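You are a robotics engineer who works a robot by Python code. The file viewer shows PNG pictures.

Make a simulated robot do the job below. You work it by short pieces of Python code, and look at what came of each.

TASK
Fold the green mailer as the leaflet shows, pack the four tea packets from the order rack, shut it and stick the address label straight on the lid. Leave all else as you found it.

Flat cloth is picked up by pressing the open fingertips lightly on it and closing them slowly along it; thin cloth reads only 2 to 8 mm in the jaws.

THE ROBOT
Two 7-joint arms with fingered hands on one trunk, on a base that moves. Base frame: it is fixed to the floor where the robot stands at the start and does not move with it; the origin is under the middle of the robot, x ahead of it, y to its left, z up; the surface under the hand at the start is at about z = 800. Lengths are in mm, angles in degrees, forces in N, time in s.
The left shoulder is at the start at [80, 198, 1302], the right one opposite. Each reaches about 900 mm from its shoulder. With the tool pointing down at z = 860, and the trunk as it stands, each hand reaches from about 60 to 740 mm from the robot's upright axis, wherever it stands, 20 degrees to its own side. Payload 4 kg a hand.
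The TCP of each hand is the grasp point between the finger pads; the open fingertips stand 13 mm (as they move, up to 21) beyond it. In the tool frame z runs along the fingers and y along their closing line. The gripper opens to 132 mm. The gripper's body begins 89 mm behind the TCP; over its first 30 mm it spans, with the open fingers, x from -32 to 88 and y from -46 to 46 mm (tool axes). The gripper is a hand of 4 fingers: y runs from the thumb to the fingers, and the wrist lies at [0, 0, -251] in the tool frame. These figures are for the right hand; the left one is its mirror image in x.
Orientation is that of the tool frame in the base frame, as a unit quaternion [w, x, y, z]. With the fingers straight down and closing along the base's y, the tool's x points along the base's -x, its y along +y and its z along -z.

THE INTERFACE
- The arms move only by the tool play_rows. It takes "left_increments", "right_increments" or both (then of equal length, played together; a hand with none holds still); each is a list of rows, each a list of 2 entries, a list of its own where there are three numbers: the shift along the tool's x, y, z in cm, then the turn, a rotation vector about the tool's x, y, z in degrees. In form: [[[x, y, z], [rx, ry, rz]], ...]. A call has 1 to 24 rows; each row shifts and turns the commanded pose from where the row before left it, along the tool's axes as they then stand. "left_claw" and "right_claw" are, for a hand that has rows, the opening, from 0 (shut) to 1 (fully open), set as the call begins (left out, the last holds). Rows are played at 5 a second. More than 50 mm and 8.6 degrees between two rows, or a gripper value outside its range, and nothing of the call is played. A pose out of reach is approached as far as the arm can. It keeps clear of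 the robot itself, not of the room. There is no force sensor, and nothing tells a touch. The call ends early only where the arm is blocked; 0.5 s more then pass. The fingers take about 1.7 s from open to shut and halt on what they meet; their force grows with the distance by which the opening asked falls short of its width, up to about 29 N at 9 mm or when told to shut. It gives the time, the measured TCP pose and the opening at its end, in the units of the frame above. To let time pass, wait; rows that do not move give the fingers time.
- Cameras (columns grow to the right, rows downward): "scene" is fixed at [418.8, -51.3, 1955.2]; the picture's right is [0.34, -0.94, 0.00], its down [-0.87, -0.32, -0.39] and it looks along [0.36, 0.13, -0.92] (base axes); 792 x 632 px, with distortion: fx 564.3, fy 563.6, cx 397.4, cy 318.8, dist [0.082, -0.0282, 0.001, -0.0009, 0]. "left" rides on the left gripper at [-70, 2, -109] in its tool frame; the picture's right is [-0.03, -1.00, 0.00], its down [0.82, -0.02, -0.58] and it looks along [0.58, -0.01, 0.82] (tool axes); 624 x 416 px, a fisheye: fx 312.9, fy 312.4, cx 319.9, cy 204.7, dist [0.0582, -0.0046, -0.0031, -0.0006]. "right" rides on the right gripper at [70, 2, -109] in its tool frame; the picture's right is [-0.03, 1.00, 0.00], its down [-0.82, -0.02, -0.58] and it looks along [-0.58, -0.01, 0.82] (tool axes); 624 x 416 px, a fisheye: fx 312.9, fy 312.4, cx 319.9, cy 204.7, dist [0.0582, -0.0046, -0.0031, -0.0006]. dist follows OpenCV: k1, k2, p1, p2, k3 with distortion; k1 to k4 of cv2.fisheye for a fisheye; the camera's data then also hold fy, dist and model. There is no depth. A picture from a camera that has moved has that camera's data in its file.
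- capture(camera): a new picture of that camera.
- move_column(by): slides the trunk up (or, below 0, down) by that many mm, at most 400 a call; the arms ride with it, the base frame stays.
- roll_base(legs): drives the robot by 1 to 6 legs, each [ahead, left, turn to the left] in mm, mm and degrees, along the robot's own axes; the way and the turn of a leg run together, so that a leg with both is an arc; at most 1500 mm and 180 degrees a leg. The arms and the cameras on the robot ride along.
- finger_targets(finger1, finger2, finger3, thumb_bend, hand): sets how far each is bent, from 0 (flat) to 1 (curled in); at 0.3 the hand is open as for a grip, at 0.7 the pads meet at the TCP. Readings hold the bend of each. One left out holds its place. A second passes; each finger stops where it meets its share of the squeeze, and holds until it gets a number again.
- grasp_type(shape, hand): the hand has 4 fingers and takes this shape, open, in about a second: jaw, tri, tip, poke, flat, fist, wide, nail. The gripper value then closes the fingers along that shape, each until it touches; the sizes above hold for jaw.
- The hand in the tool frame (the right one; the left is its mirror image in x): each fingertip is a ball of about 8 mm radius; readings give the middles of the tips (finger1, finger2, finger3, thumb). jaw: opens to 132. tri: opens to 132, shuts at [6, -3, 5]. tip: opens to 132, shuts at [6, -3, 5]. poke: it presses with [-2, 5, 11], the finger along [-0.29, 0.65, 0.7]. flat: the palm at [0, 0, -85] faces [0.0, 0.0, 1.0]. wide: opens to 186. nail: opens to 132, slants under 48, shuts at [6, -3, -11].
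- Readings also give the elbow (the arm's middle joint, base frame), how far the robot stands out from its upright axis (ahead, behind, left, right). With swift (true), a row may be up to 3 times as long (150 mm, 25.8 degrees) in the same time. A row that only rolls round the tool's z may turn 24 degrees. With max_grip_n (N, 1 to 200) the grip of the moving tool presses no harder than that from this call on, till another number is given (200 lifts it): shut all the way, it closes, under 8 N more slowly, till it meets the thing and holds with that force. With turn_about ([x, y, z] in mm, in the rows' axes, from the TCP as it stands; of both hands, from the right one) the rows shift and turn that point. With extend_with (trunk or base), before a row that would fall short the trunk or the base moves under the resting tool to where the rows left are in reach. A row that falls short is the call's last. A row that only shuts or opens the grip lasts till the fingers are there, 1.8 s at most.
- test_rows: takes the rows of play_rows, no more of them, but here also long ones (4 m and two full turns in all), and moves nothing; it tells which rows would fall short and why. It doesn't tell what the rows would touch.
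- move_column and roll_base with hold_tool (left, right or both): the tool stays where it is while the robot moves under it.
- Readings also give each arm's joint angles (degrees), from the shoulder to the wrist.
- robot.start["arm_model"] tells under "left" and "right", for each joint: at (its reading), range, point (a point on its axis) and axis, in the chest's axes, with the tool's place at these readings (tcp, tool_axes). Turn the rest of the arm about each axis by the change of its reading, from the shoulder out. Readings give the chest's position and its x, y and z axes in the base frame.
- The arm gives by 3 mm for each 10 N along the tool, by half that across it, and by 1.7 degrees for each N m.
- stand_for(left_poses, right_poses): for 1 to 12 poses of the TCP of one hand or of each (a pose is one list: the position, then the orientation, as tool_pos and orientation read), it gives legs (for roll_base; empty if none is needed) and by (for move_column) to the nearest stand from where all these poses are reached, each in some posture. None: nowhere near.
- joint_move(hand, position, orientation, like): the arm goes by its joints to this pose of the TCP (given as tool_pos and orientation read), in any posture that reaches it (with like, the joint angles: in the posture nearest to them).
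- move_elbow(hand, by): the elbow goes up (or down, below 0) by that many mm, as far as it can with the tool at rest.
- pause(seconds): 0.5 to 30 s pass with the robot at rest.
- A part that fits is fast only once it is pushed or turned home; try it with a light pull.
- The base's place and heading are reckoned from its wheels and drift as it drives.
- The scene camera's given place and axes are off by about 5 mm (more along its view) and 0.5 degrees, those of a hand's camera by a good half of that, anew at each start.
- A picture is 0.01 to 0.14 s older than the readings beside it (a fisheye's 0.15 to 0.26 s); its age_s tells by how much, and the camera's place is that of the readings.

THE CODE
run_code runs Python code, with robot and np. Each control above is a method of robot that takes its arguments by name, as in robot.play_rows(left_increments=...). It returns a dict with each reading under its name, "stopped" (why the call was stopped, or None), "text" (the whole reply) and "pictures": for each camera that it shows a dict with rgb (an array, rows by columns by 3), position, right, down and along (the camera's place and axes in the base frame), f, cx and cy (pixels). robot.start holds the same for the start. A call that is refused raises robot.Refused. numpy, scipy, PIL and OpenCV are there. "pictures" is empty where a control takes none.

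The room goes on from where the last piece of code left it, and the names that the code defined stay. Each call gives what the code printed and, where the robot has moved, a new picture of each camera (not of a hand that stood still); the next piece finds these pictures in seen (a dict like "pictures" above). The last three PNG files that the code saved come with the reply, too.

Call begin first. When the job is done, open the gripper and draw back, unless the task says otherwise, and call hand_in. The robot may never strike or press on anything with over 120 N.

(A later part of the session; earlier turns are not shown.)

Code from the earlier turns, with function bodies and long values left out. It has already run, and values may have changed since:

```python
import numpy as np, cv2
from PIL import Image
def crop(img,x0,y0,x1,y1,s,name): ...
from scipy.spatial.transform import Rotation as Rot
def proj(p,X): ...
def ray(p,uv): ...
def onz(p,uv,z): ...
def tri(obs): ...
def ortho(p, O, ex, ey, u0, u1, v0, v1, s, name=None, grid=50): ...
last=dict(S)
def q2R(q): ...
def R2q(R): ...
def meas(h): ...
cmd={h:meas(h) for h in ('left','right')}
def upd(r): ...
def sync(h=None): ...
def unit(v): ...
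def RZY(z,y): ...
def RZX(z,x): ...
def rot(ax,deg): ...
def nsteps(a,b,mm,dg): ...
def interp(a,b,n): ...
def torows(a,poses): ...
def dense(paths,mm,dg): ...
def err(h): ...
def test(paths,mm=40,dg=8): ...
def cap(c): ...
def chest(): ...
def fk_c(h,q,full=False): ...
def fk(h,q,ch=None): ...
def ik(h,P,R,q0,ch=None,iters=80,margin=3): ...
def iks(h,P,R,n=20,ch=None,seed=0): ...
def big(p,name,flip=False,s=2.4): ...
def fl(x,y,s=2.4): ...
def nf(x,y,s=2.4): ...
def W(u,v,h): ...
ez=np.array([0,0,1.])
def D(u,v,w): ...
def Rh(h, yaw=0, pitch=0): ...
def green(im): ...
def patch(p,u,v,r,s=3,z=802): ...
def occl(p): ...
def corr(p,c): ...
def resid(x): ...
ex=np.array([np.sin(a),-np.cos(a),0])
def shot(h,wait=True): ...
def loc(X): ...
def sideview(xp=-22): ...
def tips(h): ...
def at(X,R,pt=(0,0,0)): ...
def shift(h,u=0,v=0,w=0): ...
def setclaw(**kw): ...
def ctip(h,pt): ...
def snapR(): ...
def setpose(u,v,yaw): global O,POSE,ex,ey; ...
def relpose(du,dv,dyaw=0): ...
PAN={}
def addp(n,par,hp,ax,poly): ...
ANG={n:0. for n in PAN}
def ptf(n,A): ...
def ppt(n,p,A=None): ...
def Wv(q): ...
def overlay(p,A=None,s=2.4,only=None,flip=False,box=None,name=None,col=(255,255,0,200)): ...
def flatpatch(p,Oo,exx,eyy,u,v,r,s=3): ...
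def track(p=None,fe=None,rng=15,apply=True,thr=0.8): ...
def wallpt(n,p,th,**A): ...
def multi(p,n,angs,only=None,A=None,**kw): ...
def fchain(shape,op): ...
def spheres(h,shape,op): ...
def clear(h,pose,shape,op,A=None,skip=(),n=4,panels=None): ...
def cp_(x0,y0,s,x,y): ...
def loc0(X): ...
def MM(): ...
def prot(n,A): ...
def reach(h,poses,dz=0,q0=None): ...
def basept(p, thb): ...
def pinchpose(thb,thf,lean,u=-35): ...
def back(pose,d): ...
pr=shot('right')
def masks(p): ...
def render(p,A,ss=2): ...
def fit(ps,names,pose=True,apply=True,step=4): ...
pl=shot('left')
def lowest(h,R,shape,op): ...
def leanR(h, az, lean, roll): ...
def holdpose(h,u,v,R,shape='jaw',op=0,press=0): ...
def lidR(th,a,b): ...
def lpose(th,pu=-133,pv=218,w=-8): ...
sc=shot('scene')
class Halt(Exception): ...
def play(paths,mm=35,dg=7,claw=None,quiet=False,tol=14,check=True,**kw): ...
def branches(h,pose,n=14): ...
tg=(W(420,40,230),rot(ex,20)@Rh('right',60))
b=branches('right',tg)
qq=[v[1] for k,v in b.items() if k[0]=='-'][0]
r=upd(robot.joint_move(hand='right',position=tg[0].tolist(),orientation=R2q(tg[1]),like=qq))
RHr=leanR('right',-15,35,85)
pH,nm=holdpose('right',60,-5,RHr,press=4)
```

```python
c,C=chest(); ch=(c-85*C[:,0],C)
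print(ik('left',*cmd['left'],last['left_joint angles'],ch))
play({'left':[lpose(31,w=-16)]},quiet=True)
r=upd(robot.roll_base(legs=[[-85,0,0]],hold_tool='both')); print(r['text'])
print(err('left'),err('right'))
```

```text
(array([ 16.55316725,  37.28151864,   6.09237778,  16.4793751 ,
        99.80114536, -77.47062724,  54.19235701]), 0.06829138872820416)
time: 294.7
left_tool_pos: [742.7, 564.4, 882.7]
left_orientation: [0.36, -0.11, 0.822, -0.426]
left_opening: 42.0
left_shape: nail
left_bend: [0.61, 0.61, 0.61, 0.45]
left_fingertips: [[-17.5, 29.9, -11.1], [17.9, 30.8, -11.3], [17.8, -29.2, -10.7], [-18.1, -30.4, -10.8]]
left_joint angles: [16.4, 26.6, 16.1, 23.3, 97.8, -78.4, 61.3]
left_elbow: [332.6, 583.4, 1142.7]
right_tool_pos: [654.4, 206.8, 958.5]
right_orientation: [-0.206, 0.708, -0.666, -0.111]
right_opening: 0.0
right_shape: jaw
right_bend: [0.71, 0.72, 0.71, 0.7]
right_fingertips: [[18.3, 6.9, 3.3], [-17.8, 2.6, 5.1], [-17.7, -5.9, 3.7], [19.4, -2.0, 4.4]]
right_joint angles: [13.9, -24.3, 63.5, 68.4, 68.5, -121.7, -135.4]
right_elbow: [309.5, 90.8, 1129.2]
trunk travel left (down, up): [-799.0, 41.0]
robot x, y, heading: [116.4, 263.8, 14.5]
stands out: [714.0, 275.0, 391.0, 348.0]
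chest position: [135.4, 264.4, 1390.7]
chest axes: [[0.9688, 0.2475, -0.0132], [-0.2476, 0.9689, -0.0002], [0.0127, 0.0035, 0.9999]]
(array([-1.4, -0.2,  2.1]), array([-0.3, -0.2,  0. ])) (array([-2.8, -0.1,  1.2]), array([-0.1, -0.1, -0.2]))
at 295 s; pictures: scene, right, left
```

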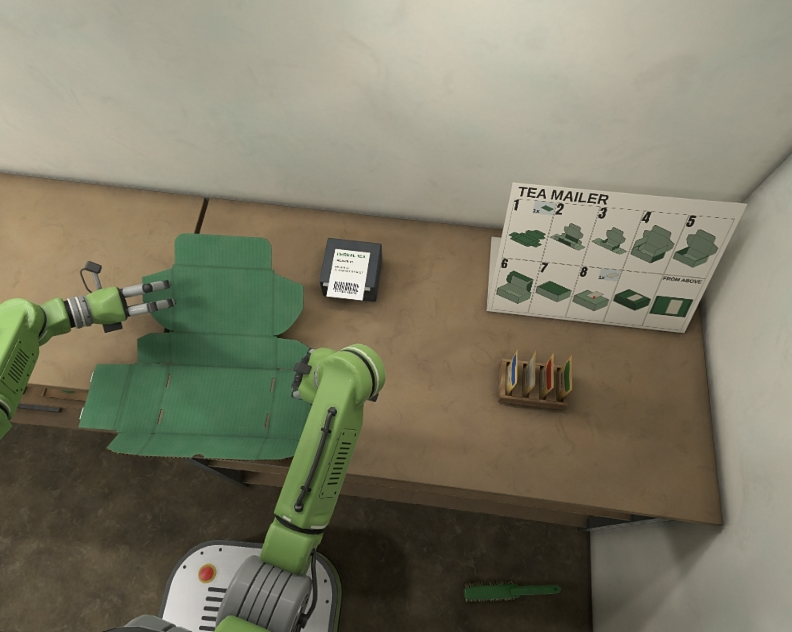

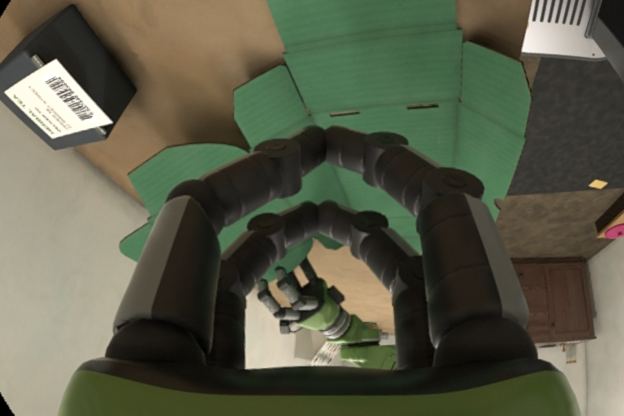

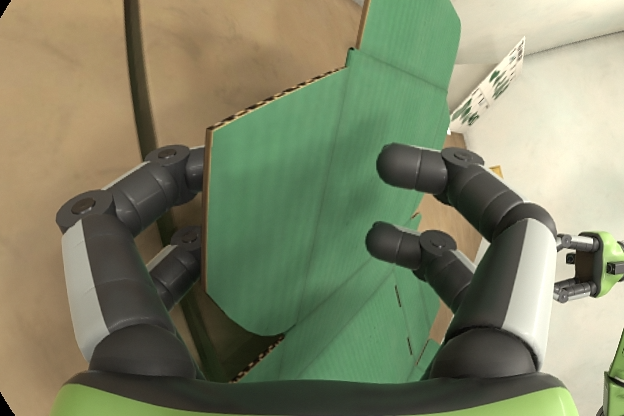

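```python
def debias(h,n=4):
    P,R=cmd[h]; es=[];er=[]
    for i in range(n):
        play({h:[(P+ez*(3 if i%2==0 else 0),R)]},quiet=True,check=False); es.append(meas(h)[0]-cmd[h][0]); er.append(Rot.from_matrix(meas(h)[1]@R.T).as_rotvec())
    e=np.mean(es,0); cmd[h]=(cmd[h][0]+e,Rot.from_rotvec(np.mean(er,0)).as_matrix()@R); print('debias',h,e.round(1),np.std(es,0).round(1))
debias('right'); debias('left')
RHr=leanR('right',-15,35,85)
pH,nm=holdpose('right',60,-5,RHr,press=4)
play({'right':[(pH[0]+D(90,0,110),RHr)]},claw={'right':0.6}); upd(robot.pause(seconds=1))
sc=shot('scene'); pr=shot('right'); pl=shot('left')
fit([sc],['B','F'],apply=False); fit([pr],['B','F'],apply=False); fit([pr,pl],['B','F','lid'],apply=False)
overlay(pr,name='b.png')
```

```text
debias right [-3.3 -1.5  1.3] [0.7 0.4 0.4]
debias left [-1.3 -1.6  2.1] [0.1 0.5 0.6]
right at [139.    0.8 131.7] err [ 0.4 -0.1 -0.7] [-0.4  0.2  0. ] open 77.6
fit {'B': (33.2, 0.4), 'F': (46.8, 0.4), 'u': (2.5, 0.3), 'v': (-74.8, 0.3), 'yaw': (0.3, 0.1)}
fit {'B': (31.6, 0.1), 'F': (47.2, 0.4), 'u': (-2.0, 0.1), 'v': (-73.3, 0.1), 'yaw': (0.5, 0.0)}
fit {'B': (32.4, 0.0), 'F': (54.8, 0.2), 'lid': (-0.1, 0.0), 'u': (2.2, 0.1), 'v': (-76.0, 0.1), 'yaw': (0.5, 0.0)}
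at 303 s; pictures: scene, right, b.png
```

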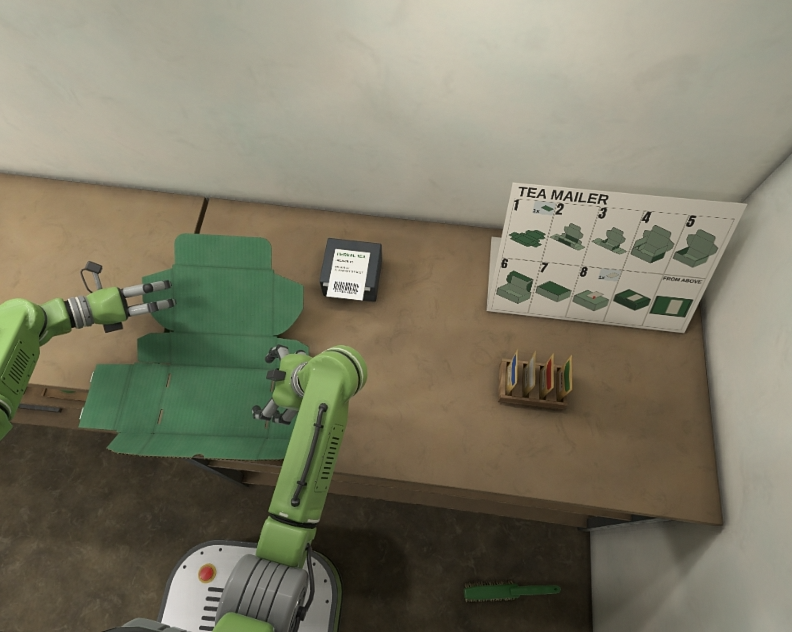

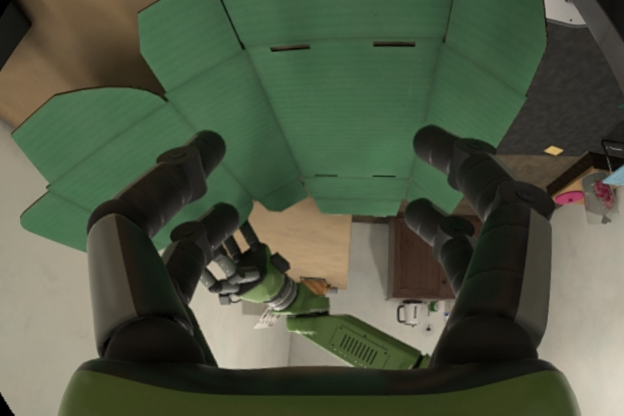

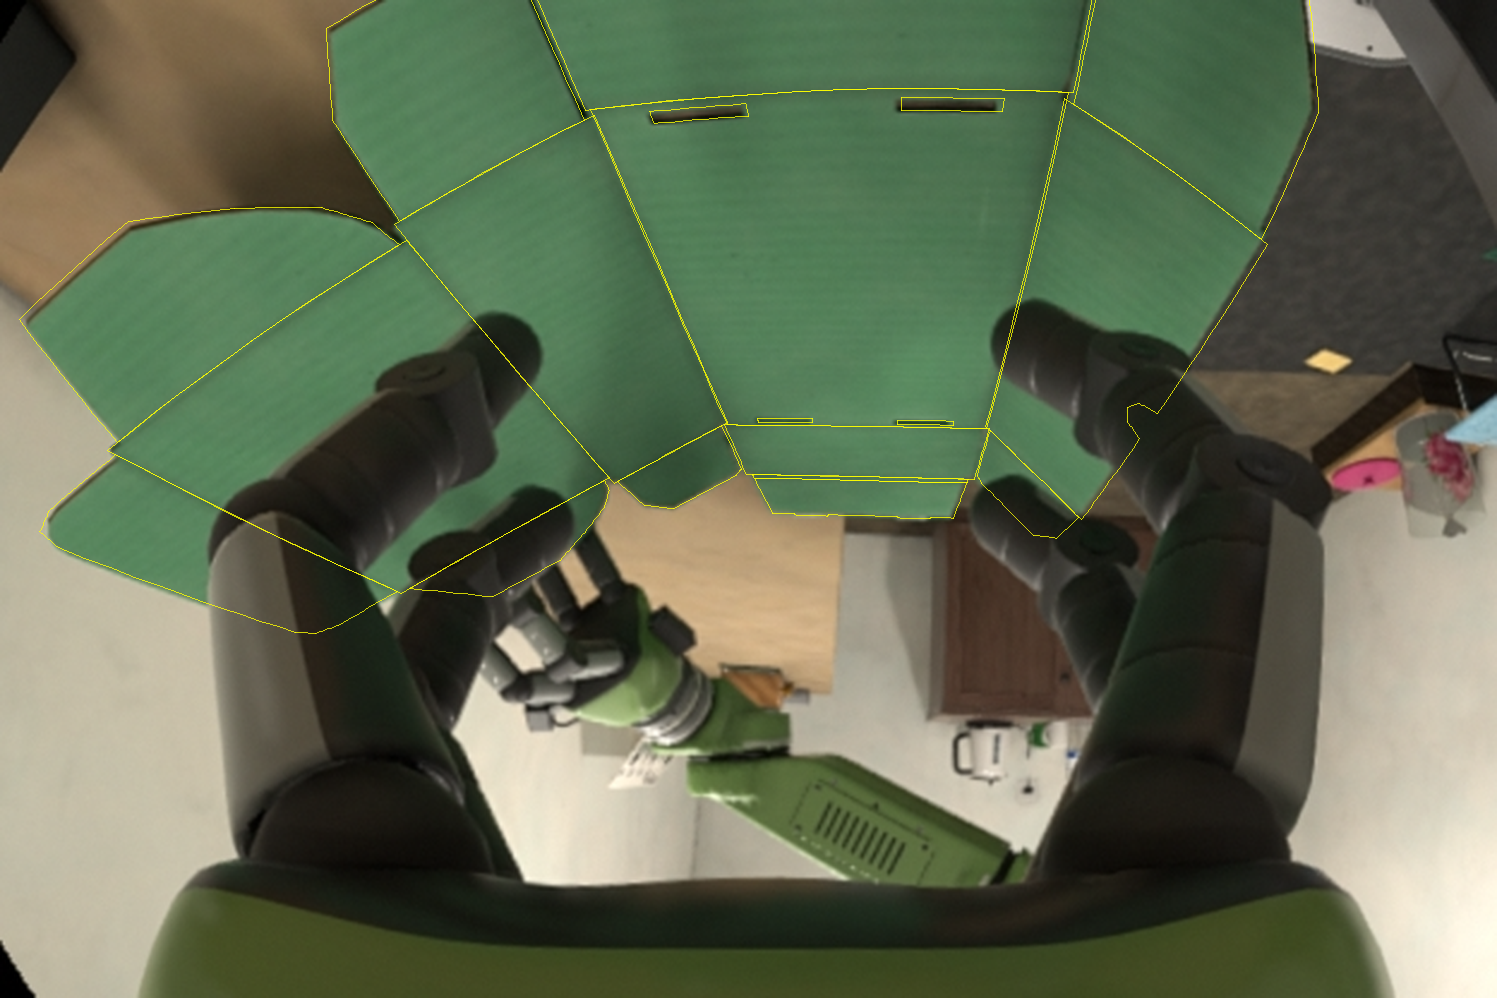

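```python
setclaw(right=0)
play({'right':[(pH[0]+D(0,0,20),RHr)]},quiet=True)
play({'right':[pH]},mm=6); print(tips('right').tolist())
play({'left':[lpose(th) for th in range(35,91,5)]},mm=14)
sc=shot('scene'); pr=shot('right'); pl=shot('left')
ANG.update(B=84,lid=5,WL=5)
fit([sc,pr],['B','lid','WL'])
overlay(sc,s=4,box=(50,200,400,500),name='a.png'); overlay(pr,name='b.png')
```

```text
right at [48.4 -0.2 29.1] err [-0.2 -1.1  6.7] [-0.1 -0.   0.1] open 0.1
[[59.9, -5.9, 13.8], [30.8, -3.6, 35.3], [31.5, 5.9, 36.4], [61.4, 2.3, 15.7]]
left at [-108.9   56.8  144.8] err [ 2.  -1.6  1.2] [0.4 0.1 0.2] open 42.8
fit {'B': (74.0, 0.0), 'lid': (22.4, 0.1), 'WL': (14.4, 0.9), 'u': (7.5, 0.0), 'v': (-75.3, 0.1), 'yaw': (1.3, 0.0)}
at 313 s; pictures: scene, right, left, a.png, b.png
```

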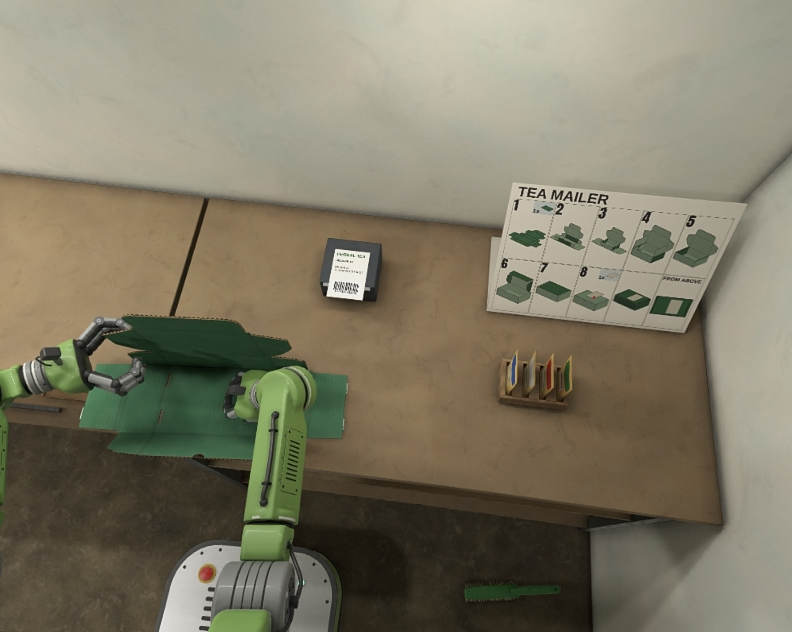

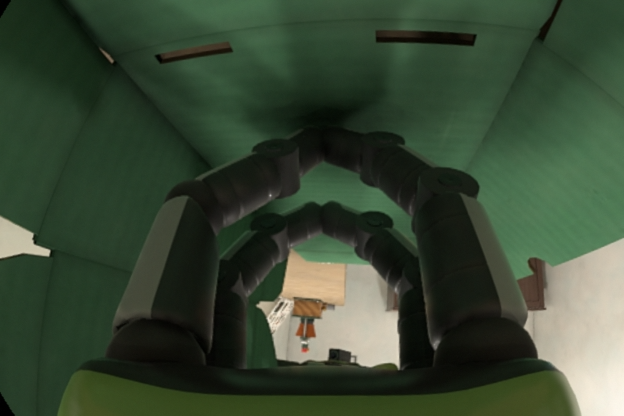

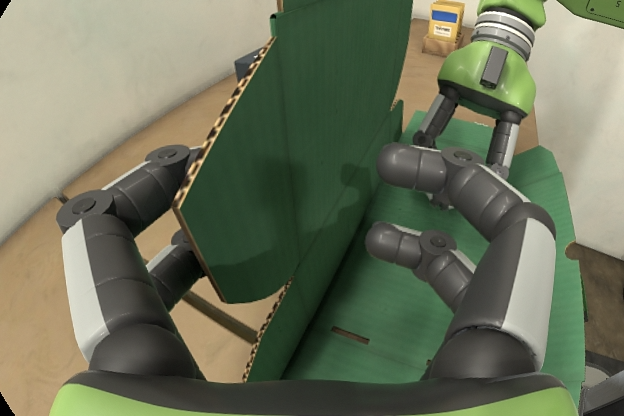

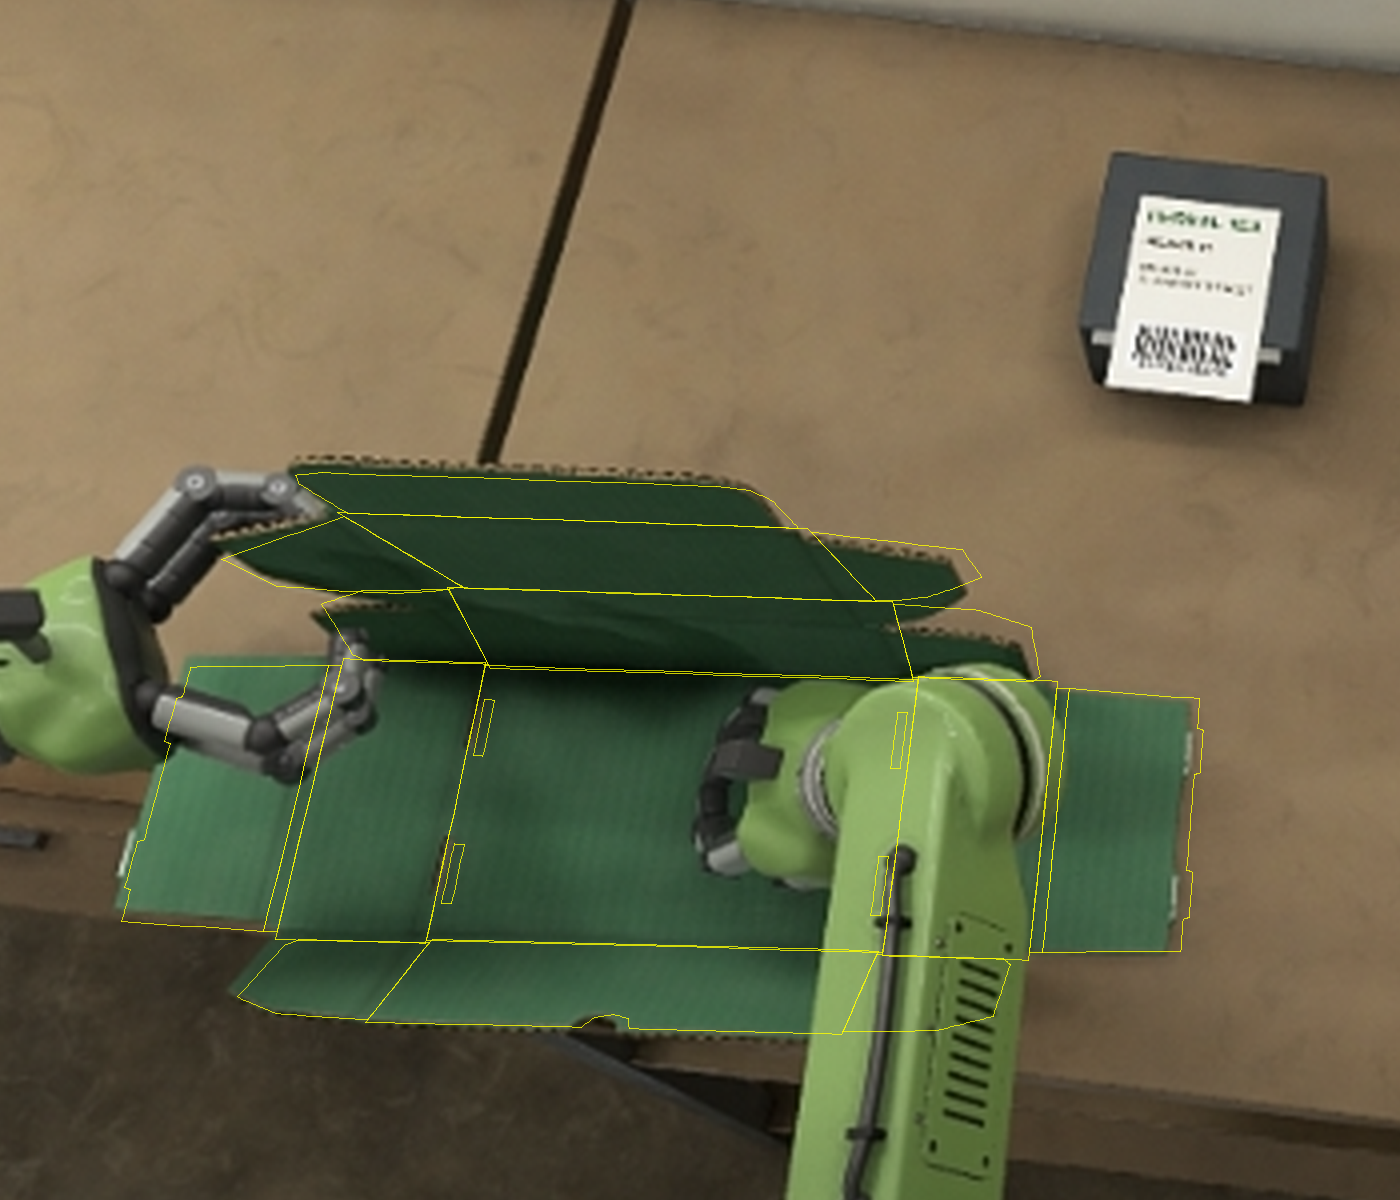

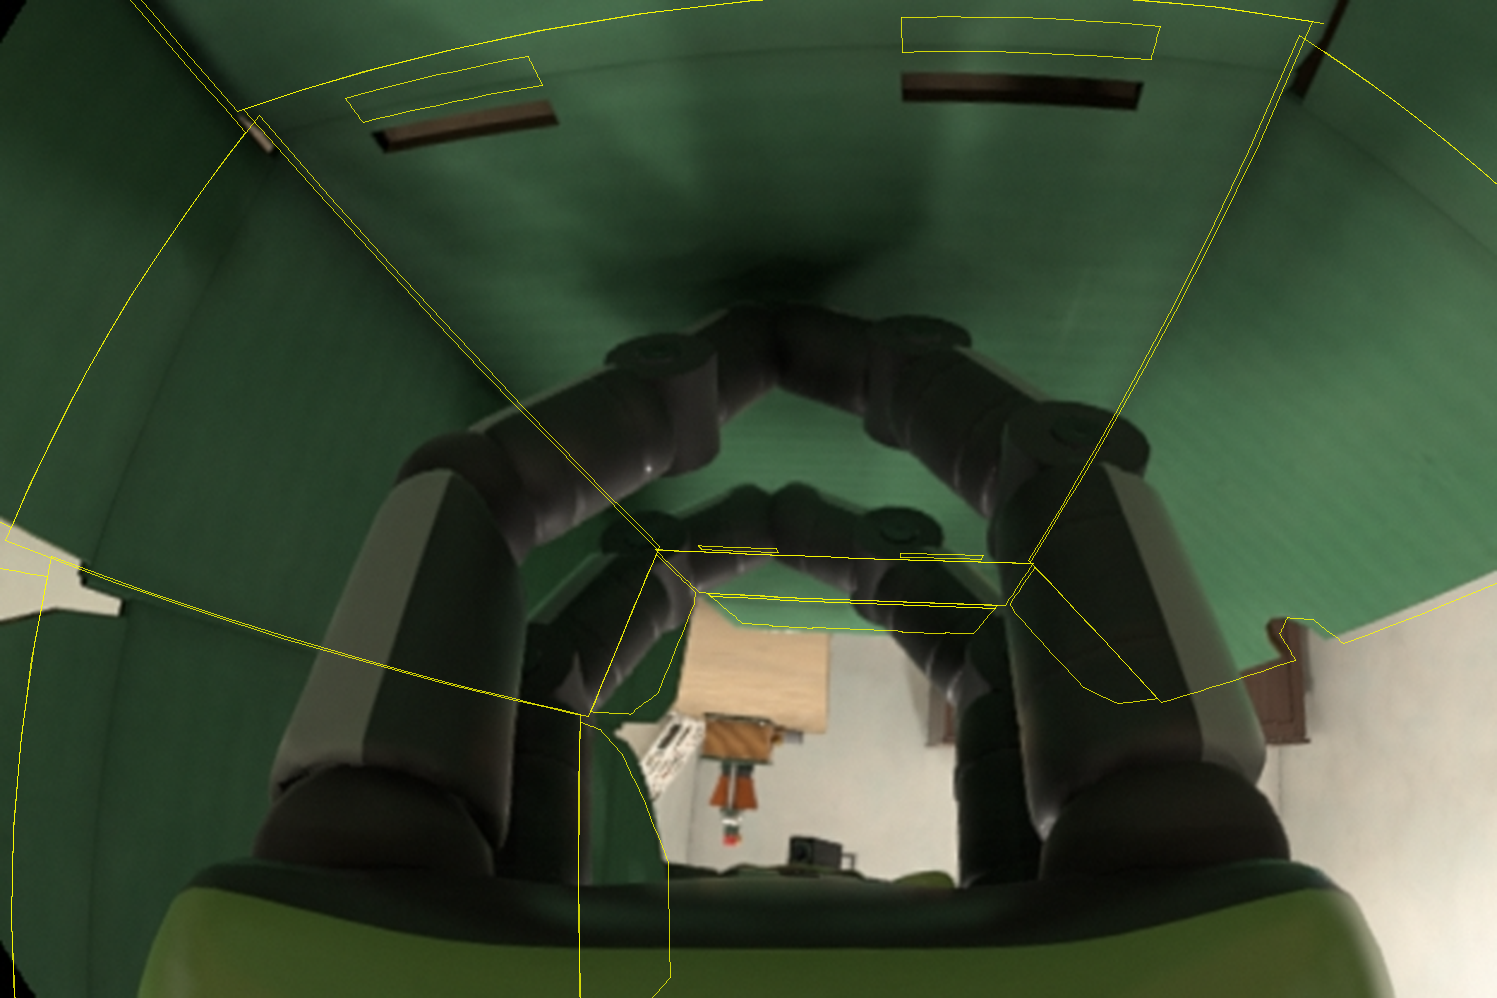

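```python
def masks(p):
    a=cv2.GaussianBlur(p['rgb'].astype(np.float32),(0,0),0.6); R,G,B=a[...,0],a[...,1],a[...,2]; s=R+G+B+10
    g=(G-R)/s; m=np.clip((g+0.01)/0.12,0,1)
    robotg=((R-B)/s>0.055)&(g>0.035)
    dark=((s<130)&(g<0.09))|((np.abs(G-R)/s<0.02)&(np.abs(G-B)/s<0.02)&(s<400))
    unk=cv2.dilate(cv2.morphologyEx((robotg|dark).astype(np.uint8),cv2.MORPH_OPEN,np.ones((3,3),np.uint8)),np.ones((5,5),np.uint8))>0
    wt=1.0 if p['model']!='fisheye' else 0.3
    return m,(~unk)*wt
setpose(1.3,-74.7,0.35); ANG.update(B=86,lid=2,WL=2)
fit([sc,pl],['B','lid','WL'])
overlay(sc,s=4,box=(50,250,400,500),name='a.png'); overlay(pl,name='b.png')
m,k=masks(sc); Image.fromarray((np.stack([m*k,m*k,1-k],-1)*255).astype(np.uint8)).save('c.png')
```

```text
fit {'B': (87.6, 0.1), 'lid': (4.8, 0.1), 'WL': (6.7, 0.2), 'u': (2.8, 0.2), 'v': (-74.2, 0.1), 'yaw': (0.6, 0.1)}
at 313 s; pictures: a.png, b.png, c.png
```

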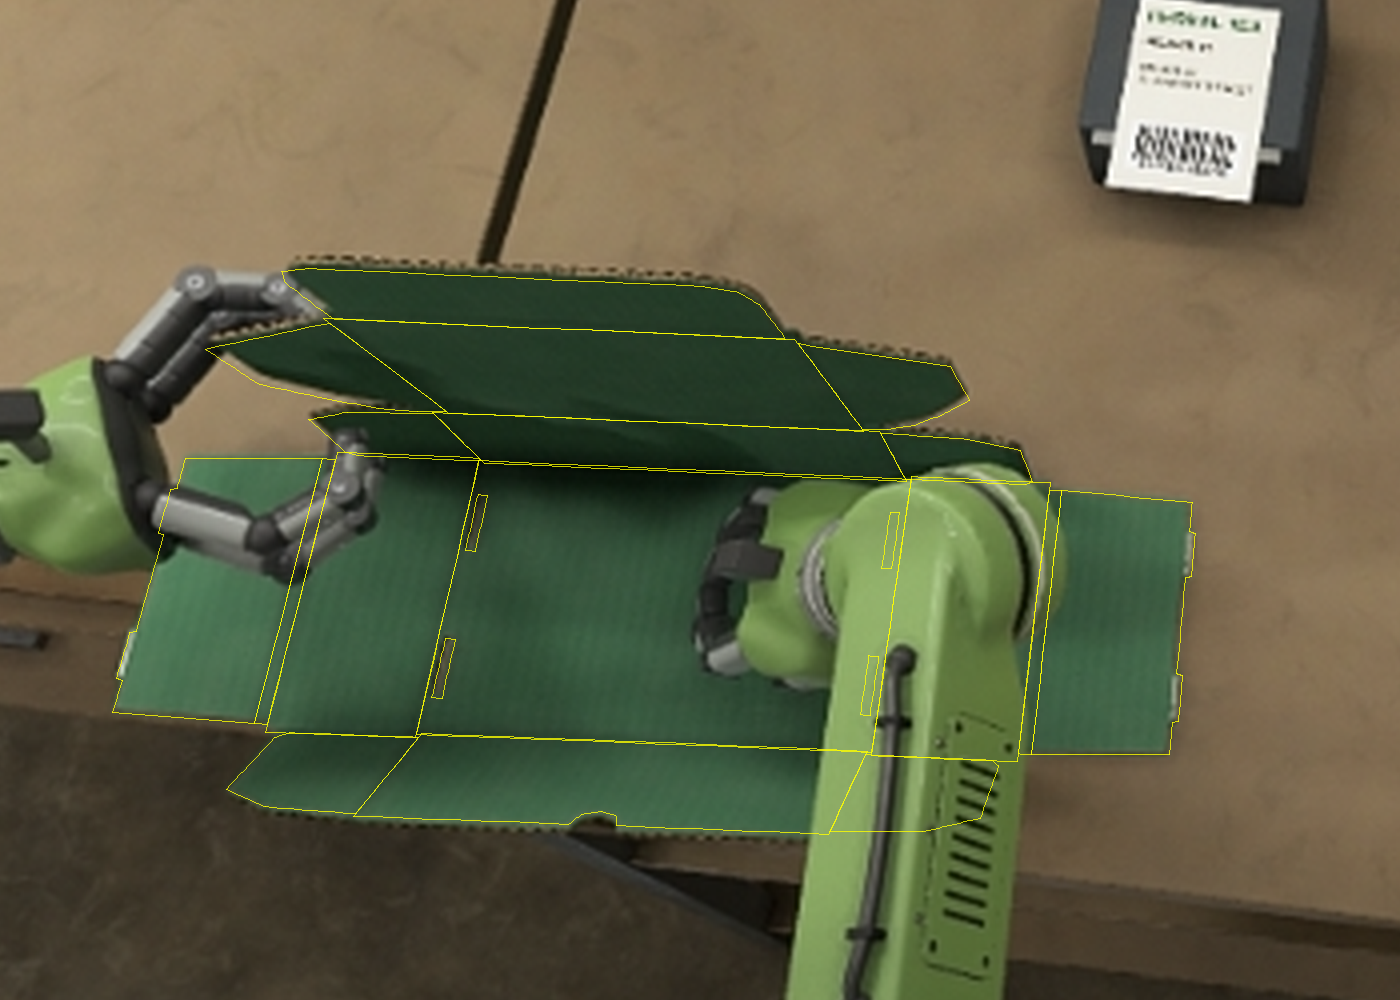

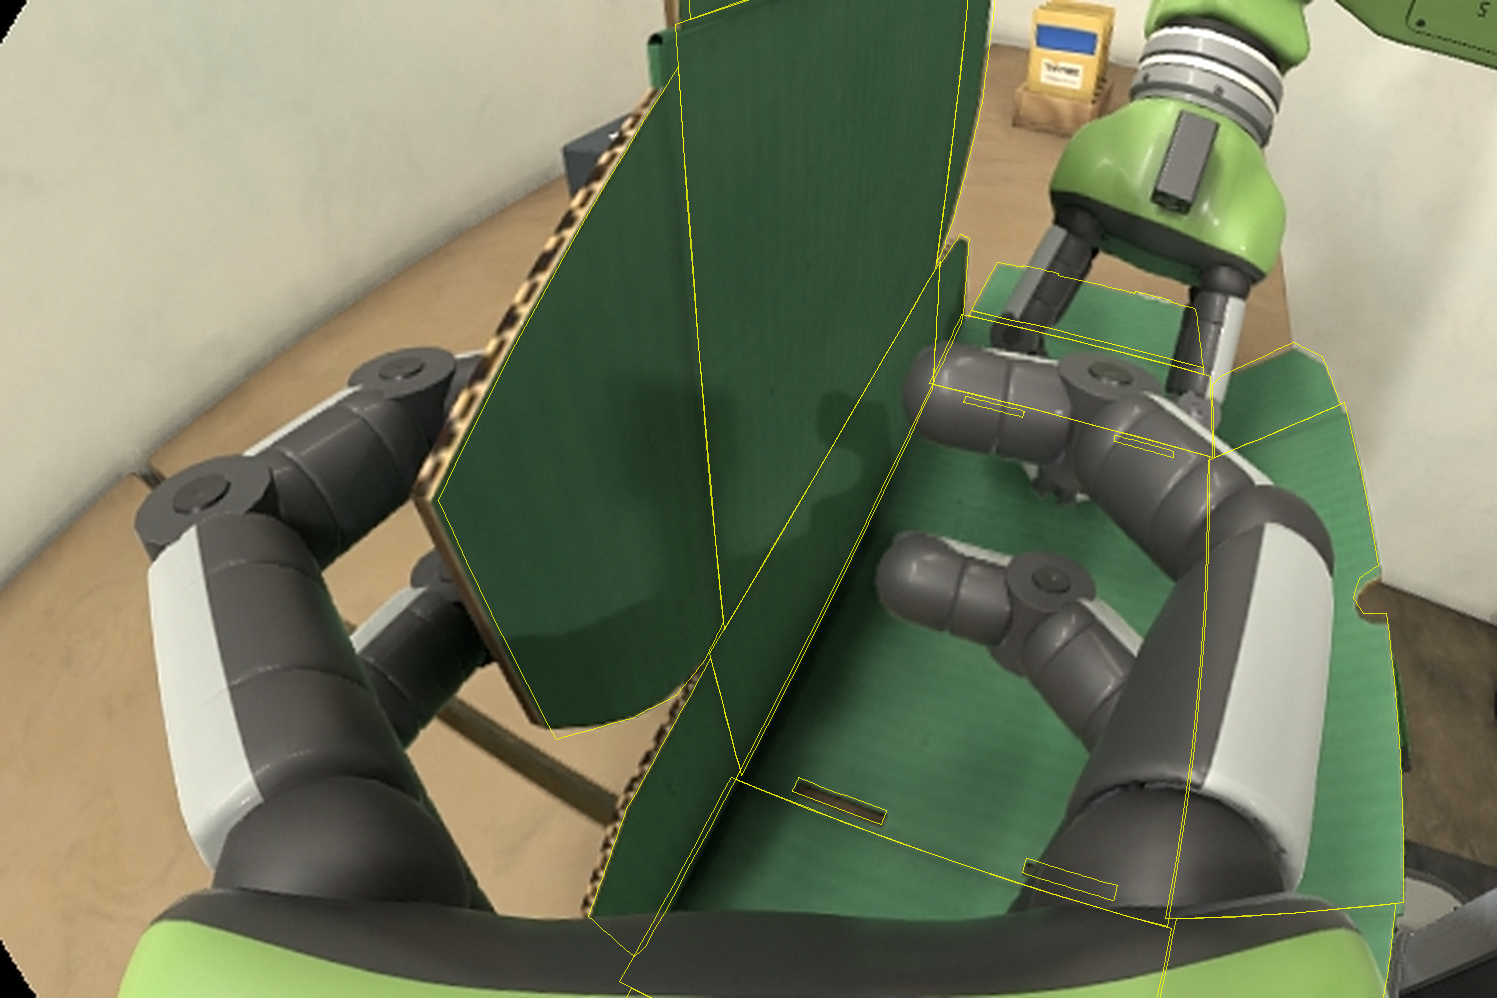

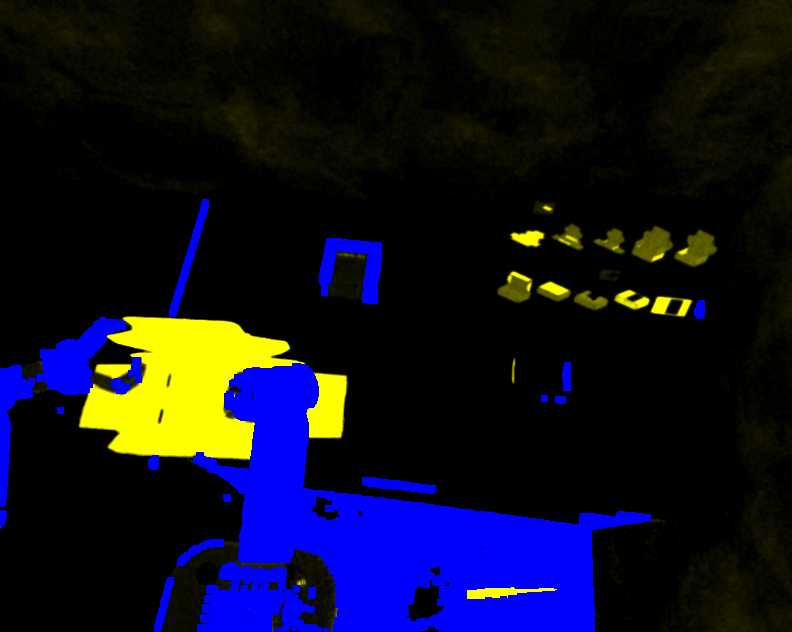

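```python
def render(p,A,ss=2):
    H,W_=p['rgb'].shape[:2]; im=np.zeros((H*ss,W_*ss),np.uint8); cl=loc(p['position'])
    for n in PAN:
        R,t=ptf(n,{**ANG,**A}); top=((cl-t)@R)[2]>1
        P=(PAN[n][3]-np.array([0,0,0 if top else 2.2]))@R.T+t; k=3 if p['model']!='fisheye' else 8
        L=np.concatenate([np.linspace(P[i],P[(i+1)%len(P)],k,endpoint=False) for i in range(len(P))])
        uv=proj(p,Wv(L))
        if np.abs(uv).max()>5000: continue
        cv2.fillPoly(im,[np.round(((uv+.5)*ss-.5)*16).astype(np.int32)],255,cv2.LINE_8,4)
    im=cv2.morphologyEx(im,cv2.MORPH_CLOSE,np.ones((3,3),np.uint8))
    return cv2.resize(im,(W_,H),interpolation=cv2.INTER_AREA).astype(np.float32)/255
setpose(1.5,-74.6,0.4)
play({'left':[lpose(th) for th in range(85,49,-5)]},mm=14)
RV=Rh('right',90,8)
play({'right':[shift('right',0,0,40),(W(222,0,70),RV)]},quiet=True)
setclaw(right=0.78); upd(robot.pause(seconds=0.5))
sc=shot('scene'); pr=shot('right'); ANG.update(B=58,lid=0,WL=0)
fit([sc,pr],['B','lid','WL','F'])
print(last['right_fingertips'])
overlay(pr,name='b.png')
```

```text
left at [-108.   160.9  122.4] err [0.4 1.2 0.3] [ 0.2 -0.1  0.3] open 42.8
fit {'B': (50.6, 0.2), 'lid': (0.1, 0.2), 'WL': (-6.3, 1.4), 'F': (44.7, 0.5), 'u': (1.6, 0.2), 'v': (-73.5, 0.2), 'yaw': (0.4, 0.1)}
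[[18.0, 59.0, 4.7], [-18.0, 59.1, 5.2], [-17.8, -59.0, 5.0], [19.0, -60.0, 5.9]]
at 320 s; pictures: scene, right, left, b.png
```

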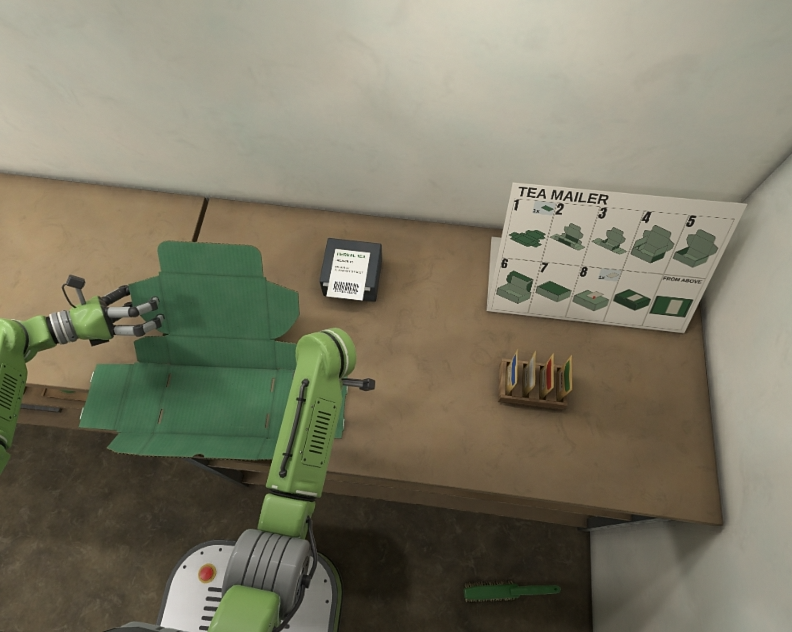

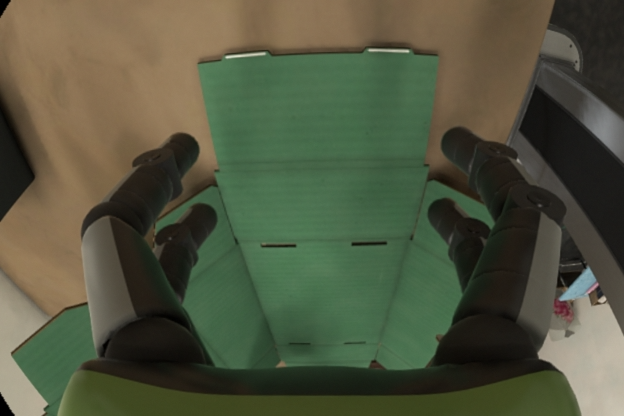

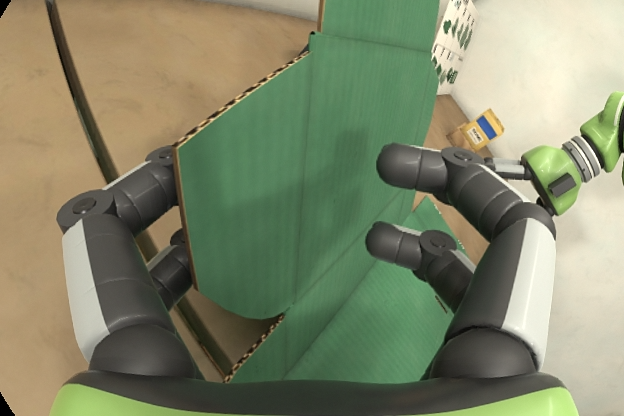

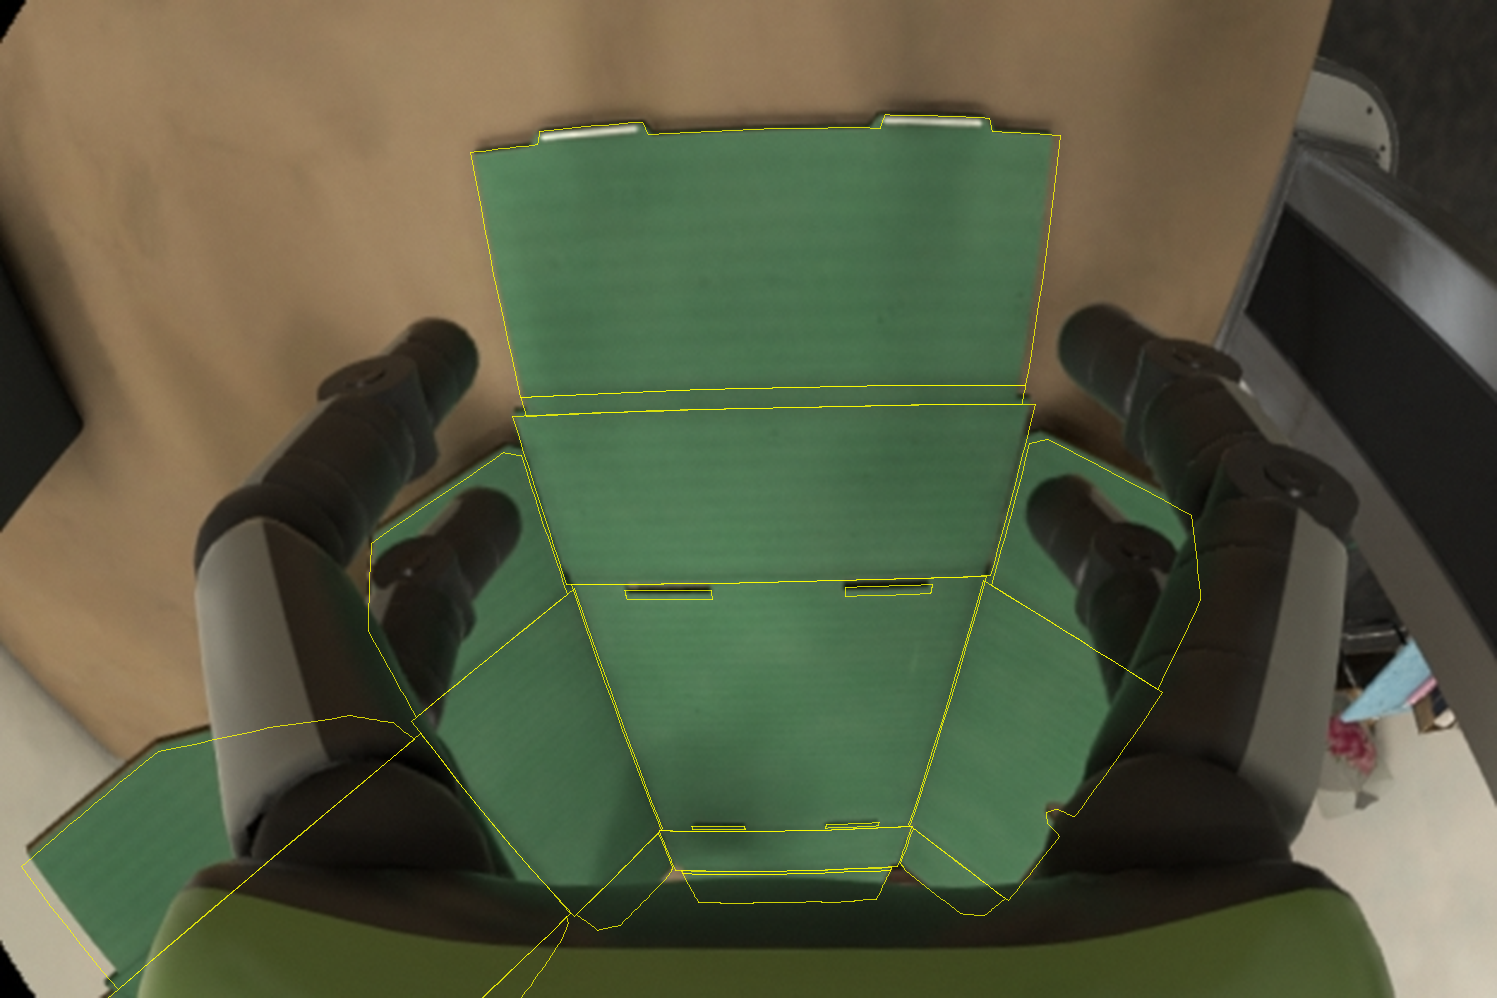

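```python
play({'left':[lpose(th) for th in (46,42,38)]},mm=14)
sc=shot('scene'); pl=shot('left'); ANG.update(B=47,lid=0,WL=0)
fit([sc,pl],['B'],pose=False)
RV=Rh('right',90,0)
play({'right':[at(W(224,0,25),RV,(0,0,5))]},quiet=True)
play({'right':[at(W(224,0,6.5),RV,(0,0,5))]},mm=5); print(tips('right').tolist())
for th in (110,125,135): print(th,clear('right',cmd['right'],'jaw',102,{'B':th,'lid':5},skip=('tip-','c-'),n=3))
```

```text
left at [-107.4  184.2  101.7] err [ 0.6 -0.9 -0.1] [0.2 0.2 0.2] open 43.0
fit {'B': (48.3, 0.1)}
right at [2.246e+02 2.000e-01 1.640e+01] err [0.6 0.1 4.9] [ 0.2 -0.1  0.4] open 101.3
[[242.7, -60.3, 11.1], [207.2, -61.3, 11.2], [206.2, 57.4, 11.9], [243.2, 60.3, 10.6]]
110 [(13.1, 'f1b-IR'), (13.1, 'f2b-IR'), (13.1, 'f3b-IR')]
125 [(13.1, 'f1b-IR'), (13.1, 'f2b-IR'), (13.1, 'f3b-IR')]
135 [(13.1, 'f1b-IR'), (13.1, 'f2b-IR'), (13.1, 'f3b-IR')]
at 323 s; pictures: scene, right, left
```

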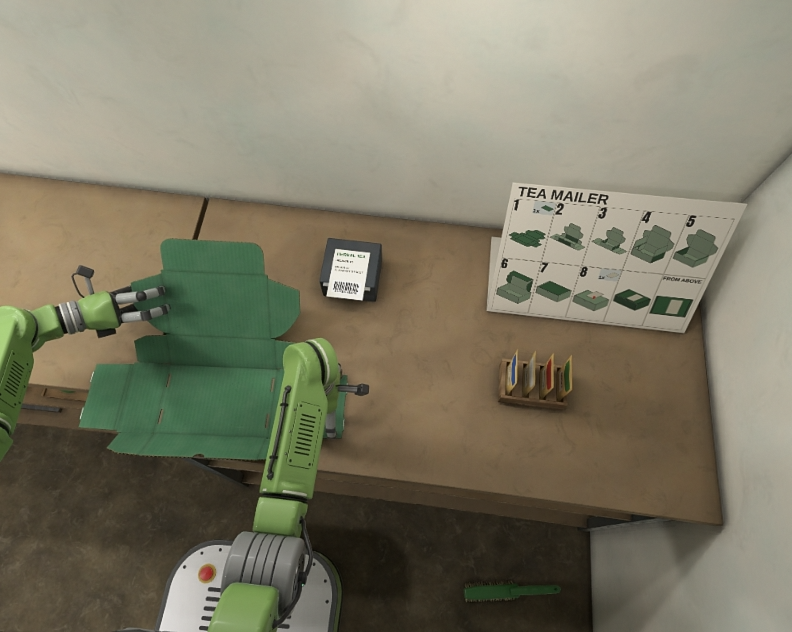

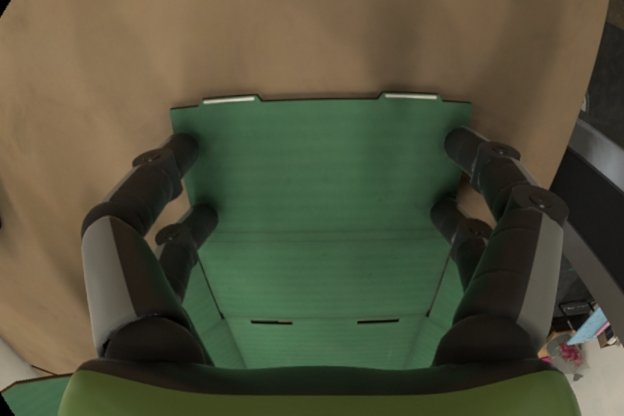

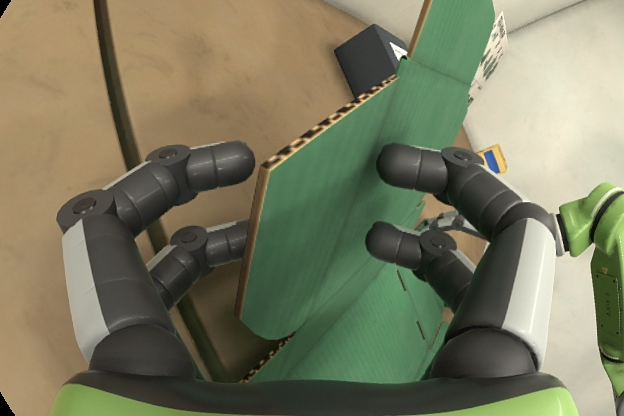

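```python
play({'left':[lpose(44)]},quiet=True)
setclaw(left=0.16); upd(robot.pause(seconds=0.5)); print(last['left_fingertips'],last['left_opening'])
ptB=(0,float(np.mean([t[1] for t in last['left_fingertips'][:2]])),-11)
for th in (120,130,136,142): print(th,clear('left',lpose(th),'nail',20,{'B':th},skip=('tip-WL','c-WL'),n=2))
play({'left':[lpose(th) for th in range(46,135,4)]},mm=12)
sc=shot('scene'); pl=shot('left'); pr=shot('right'); ANG.update(B=130,lid=5,WL=5)
fit([sc,pl],['B','lid','WL'])
overlay(sc,s=4,box=(50,300,400,550),name='a.png'); overlay(pr,name='b.png')
```

```text
[[-17.6, 17.2, -11.0], [18.1, 18.6, -10.8], [18.0, -19.2, -10.9], [-18.3, -18.7, -10.1]] 21.4
120 [(14.0, 'f1a-WL'), (17.6, 'f1tip-lid')]
130 [(14.3, 'f1a-WL'), (16.6, 'f1tip-lid')]
136 [(14.3, 'f1a-WL'), (15.5, 'tha-FL')]
142 [(-1.6, 'tha-FL'), (2.2, 'f3a-FL')]
left at [-116.   -29.1   99.7] err [3.1 0.6 1.7] [0.5 0.  0.7] open 20.9
fit {'B': (129.0, 0.1), 'lid': (5.5, 0.1), 'WL': (5.5, 0.2), 'u': (2.2, 0.3), 'v': (-75.8, 0.1), 'yaw': (1.3, 0.1)}
at 333 s; pictures: scene, left, a.png, b.png
```

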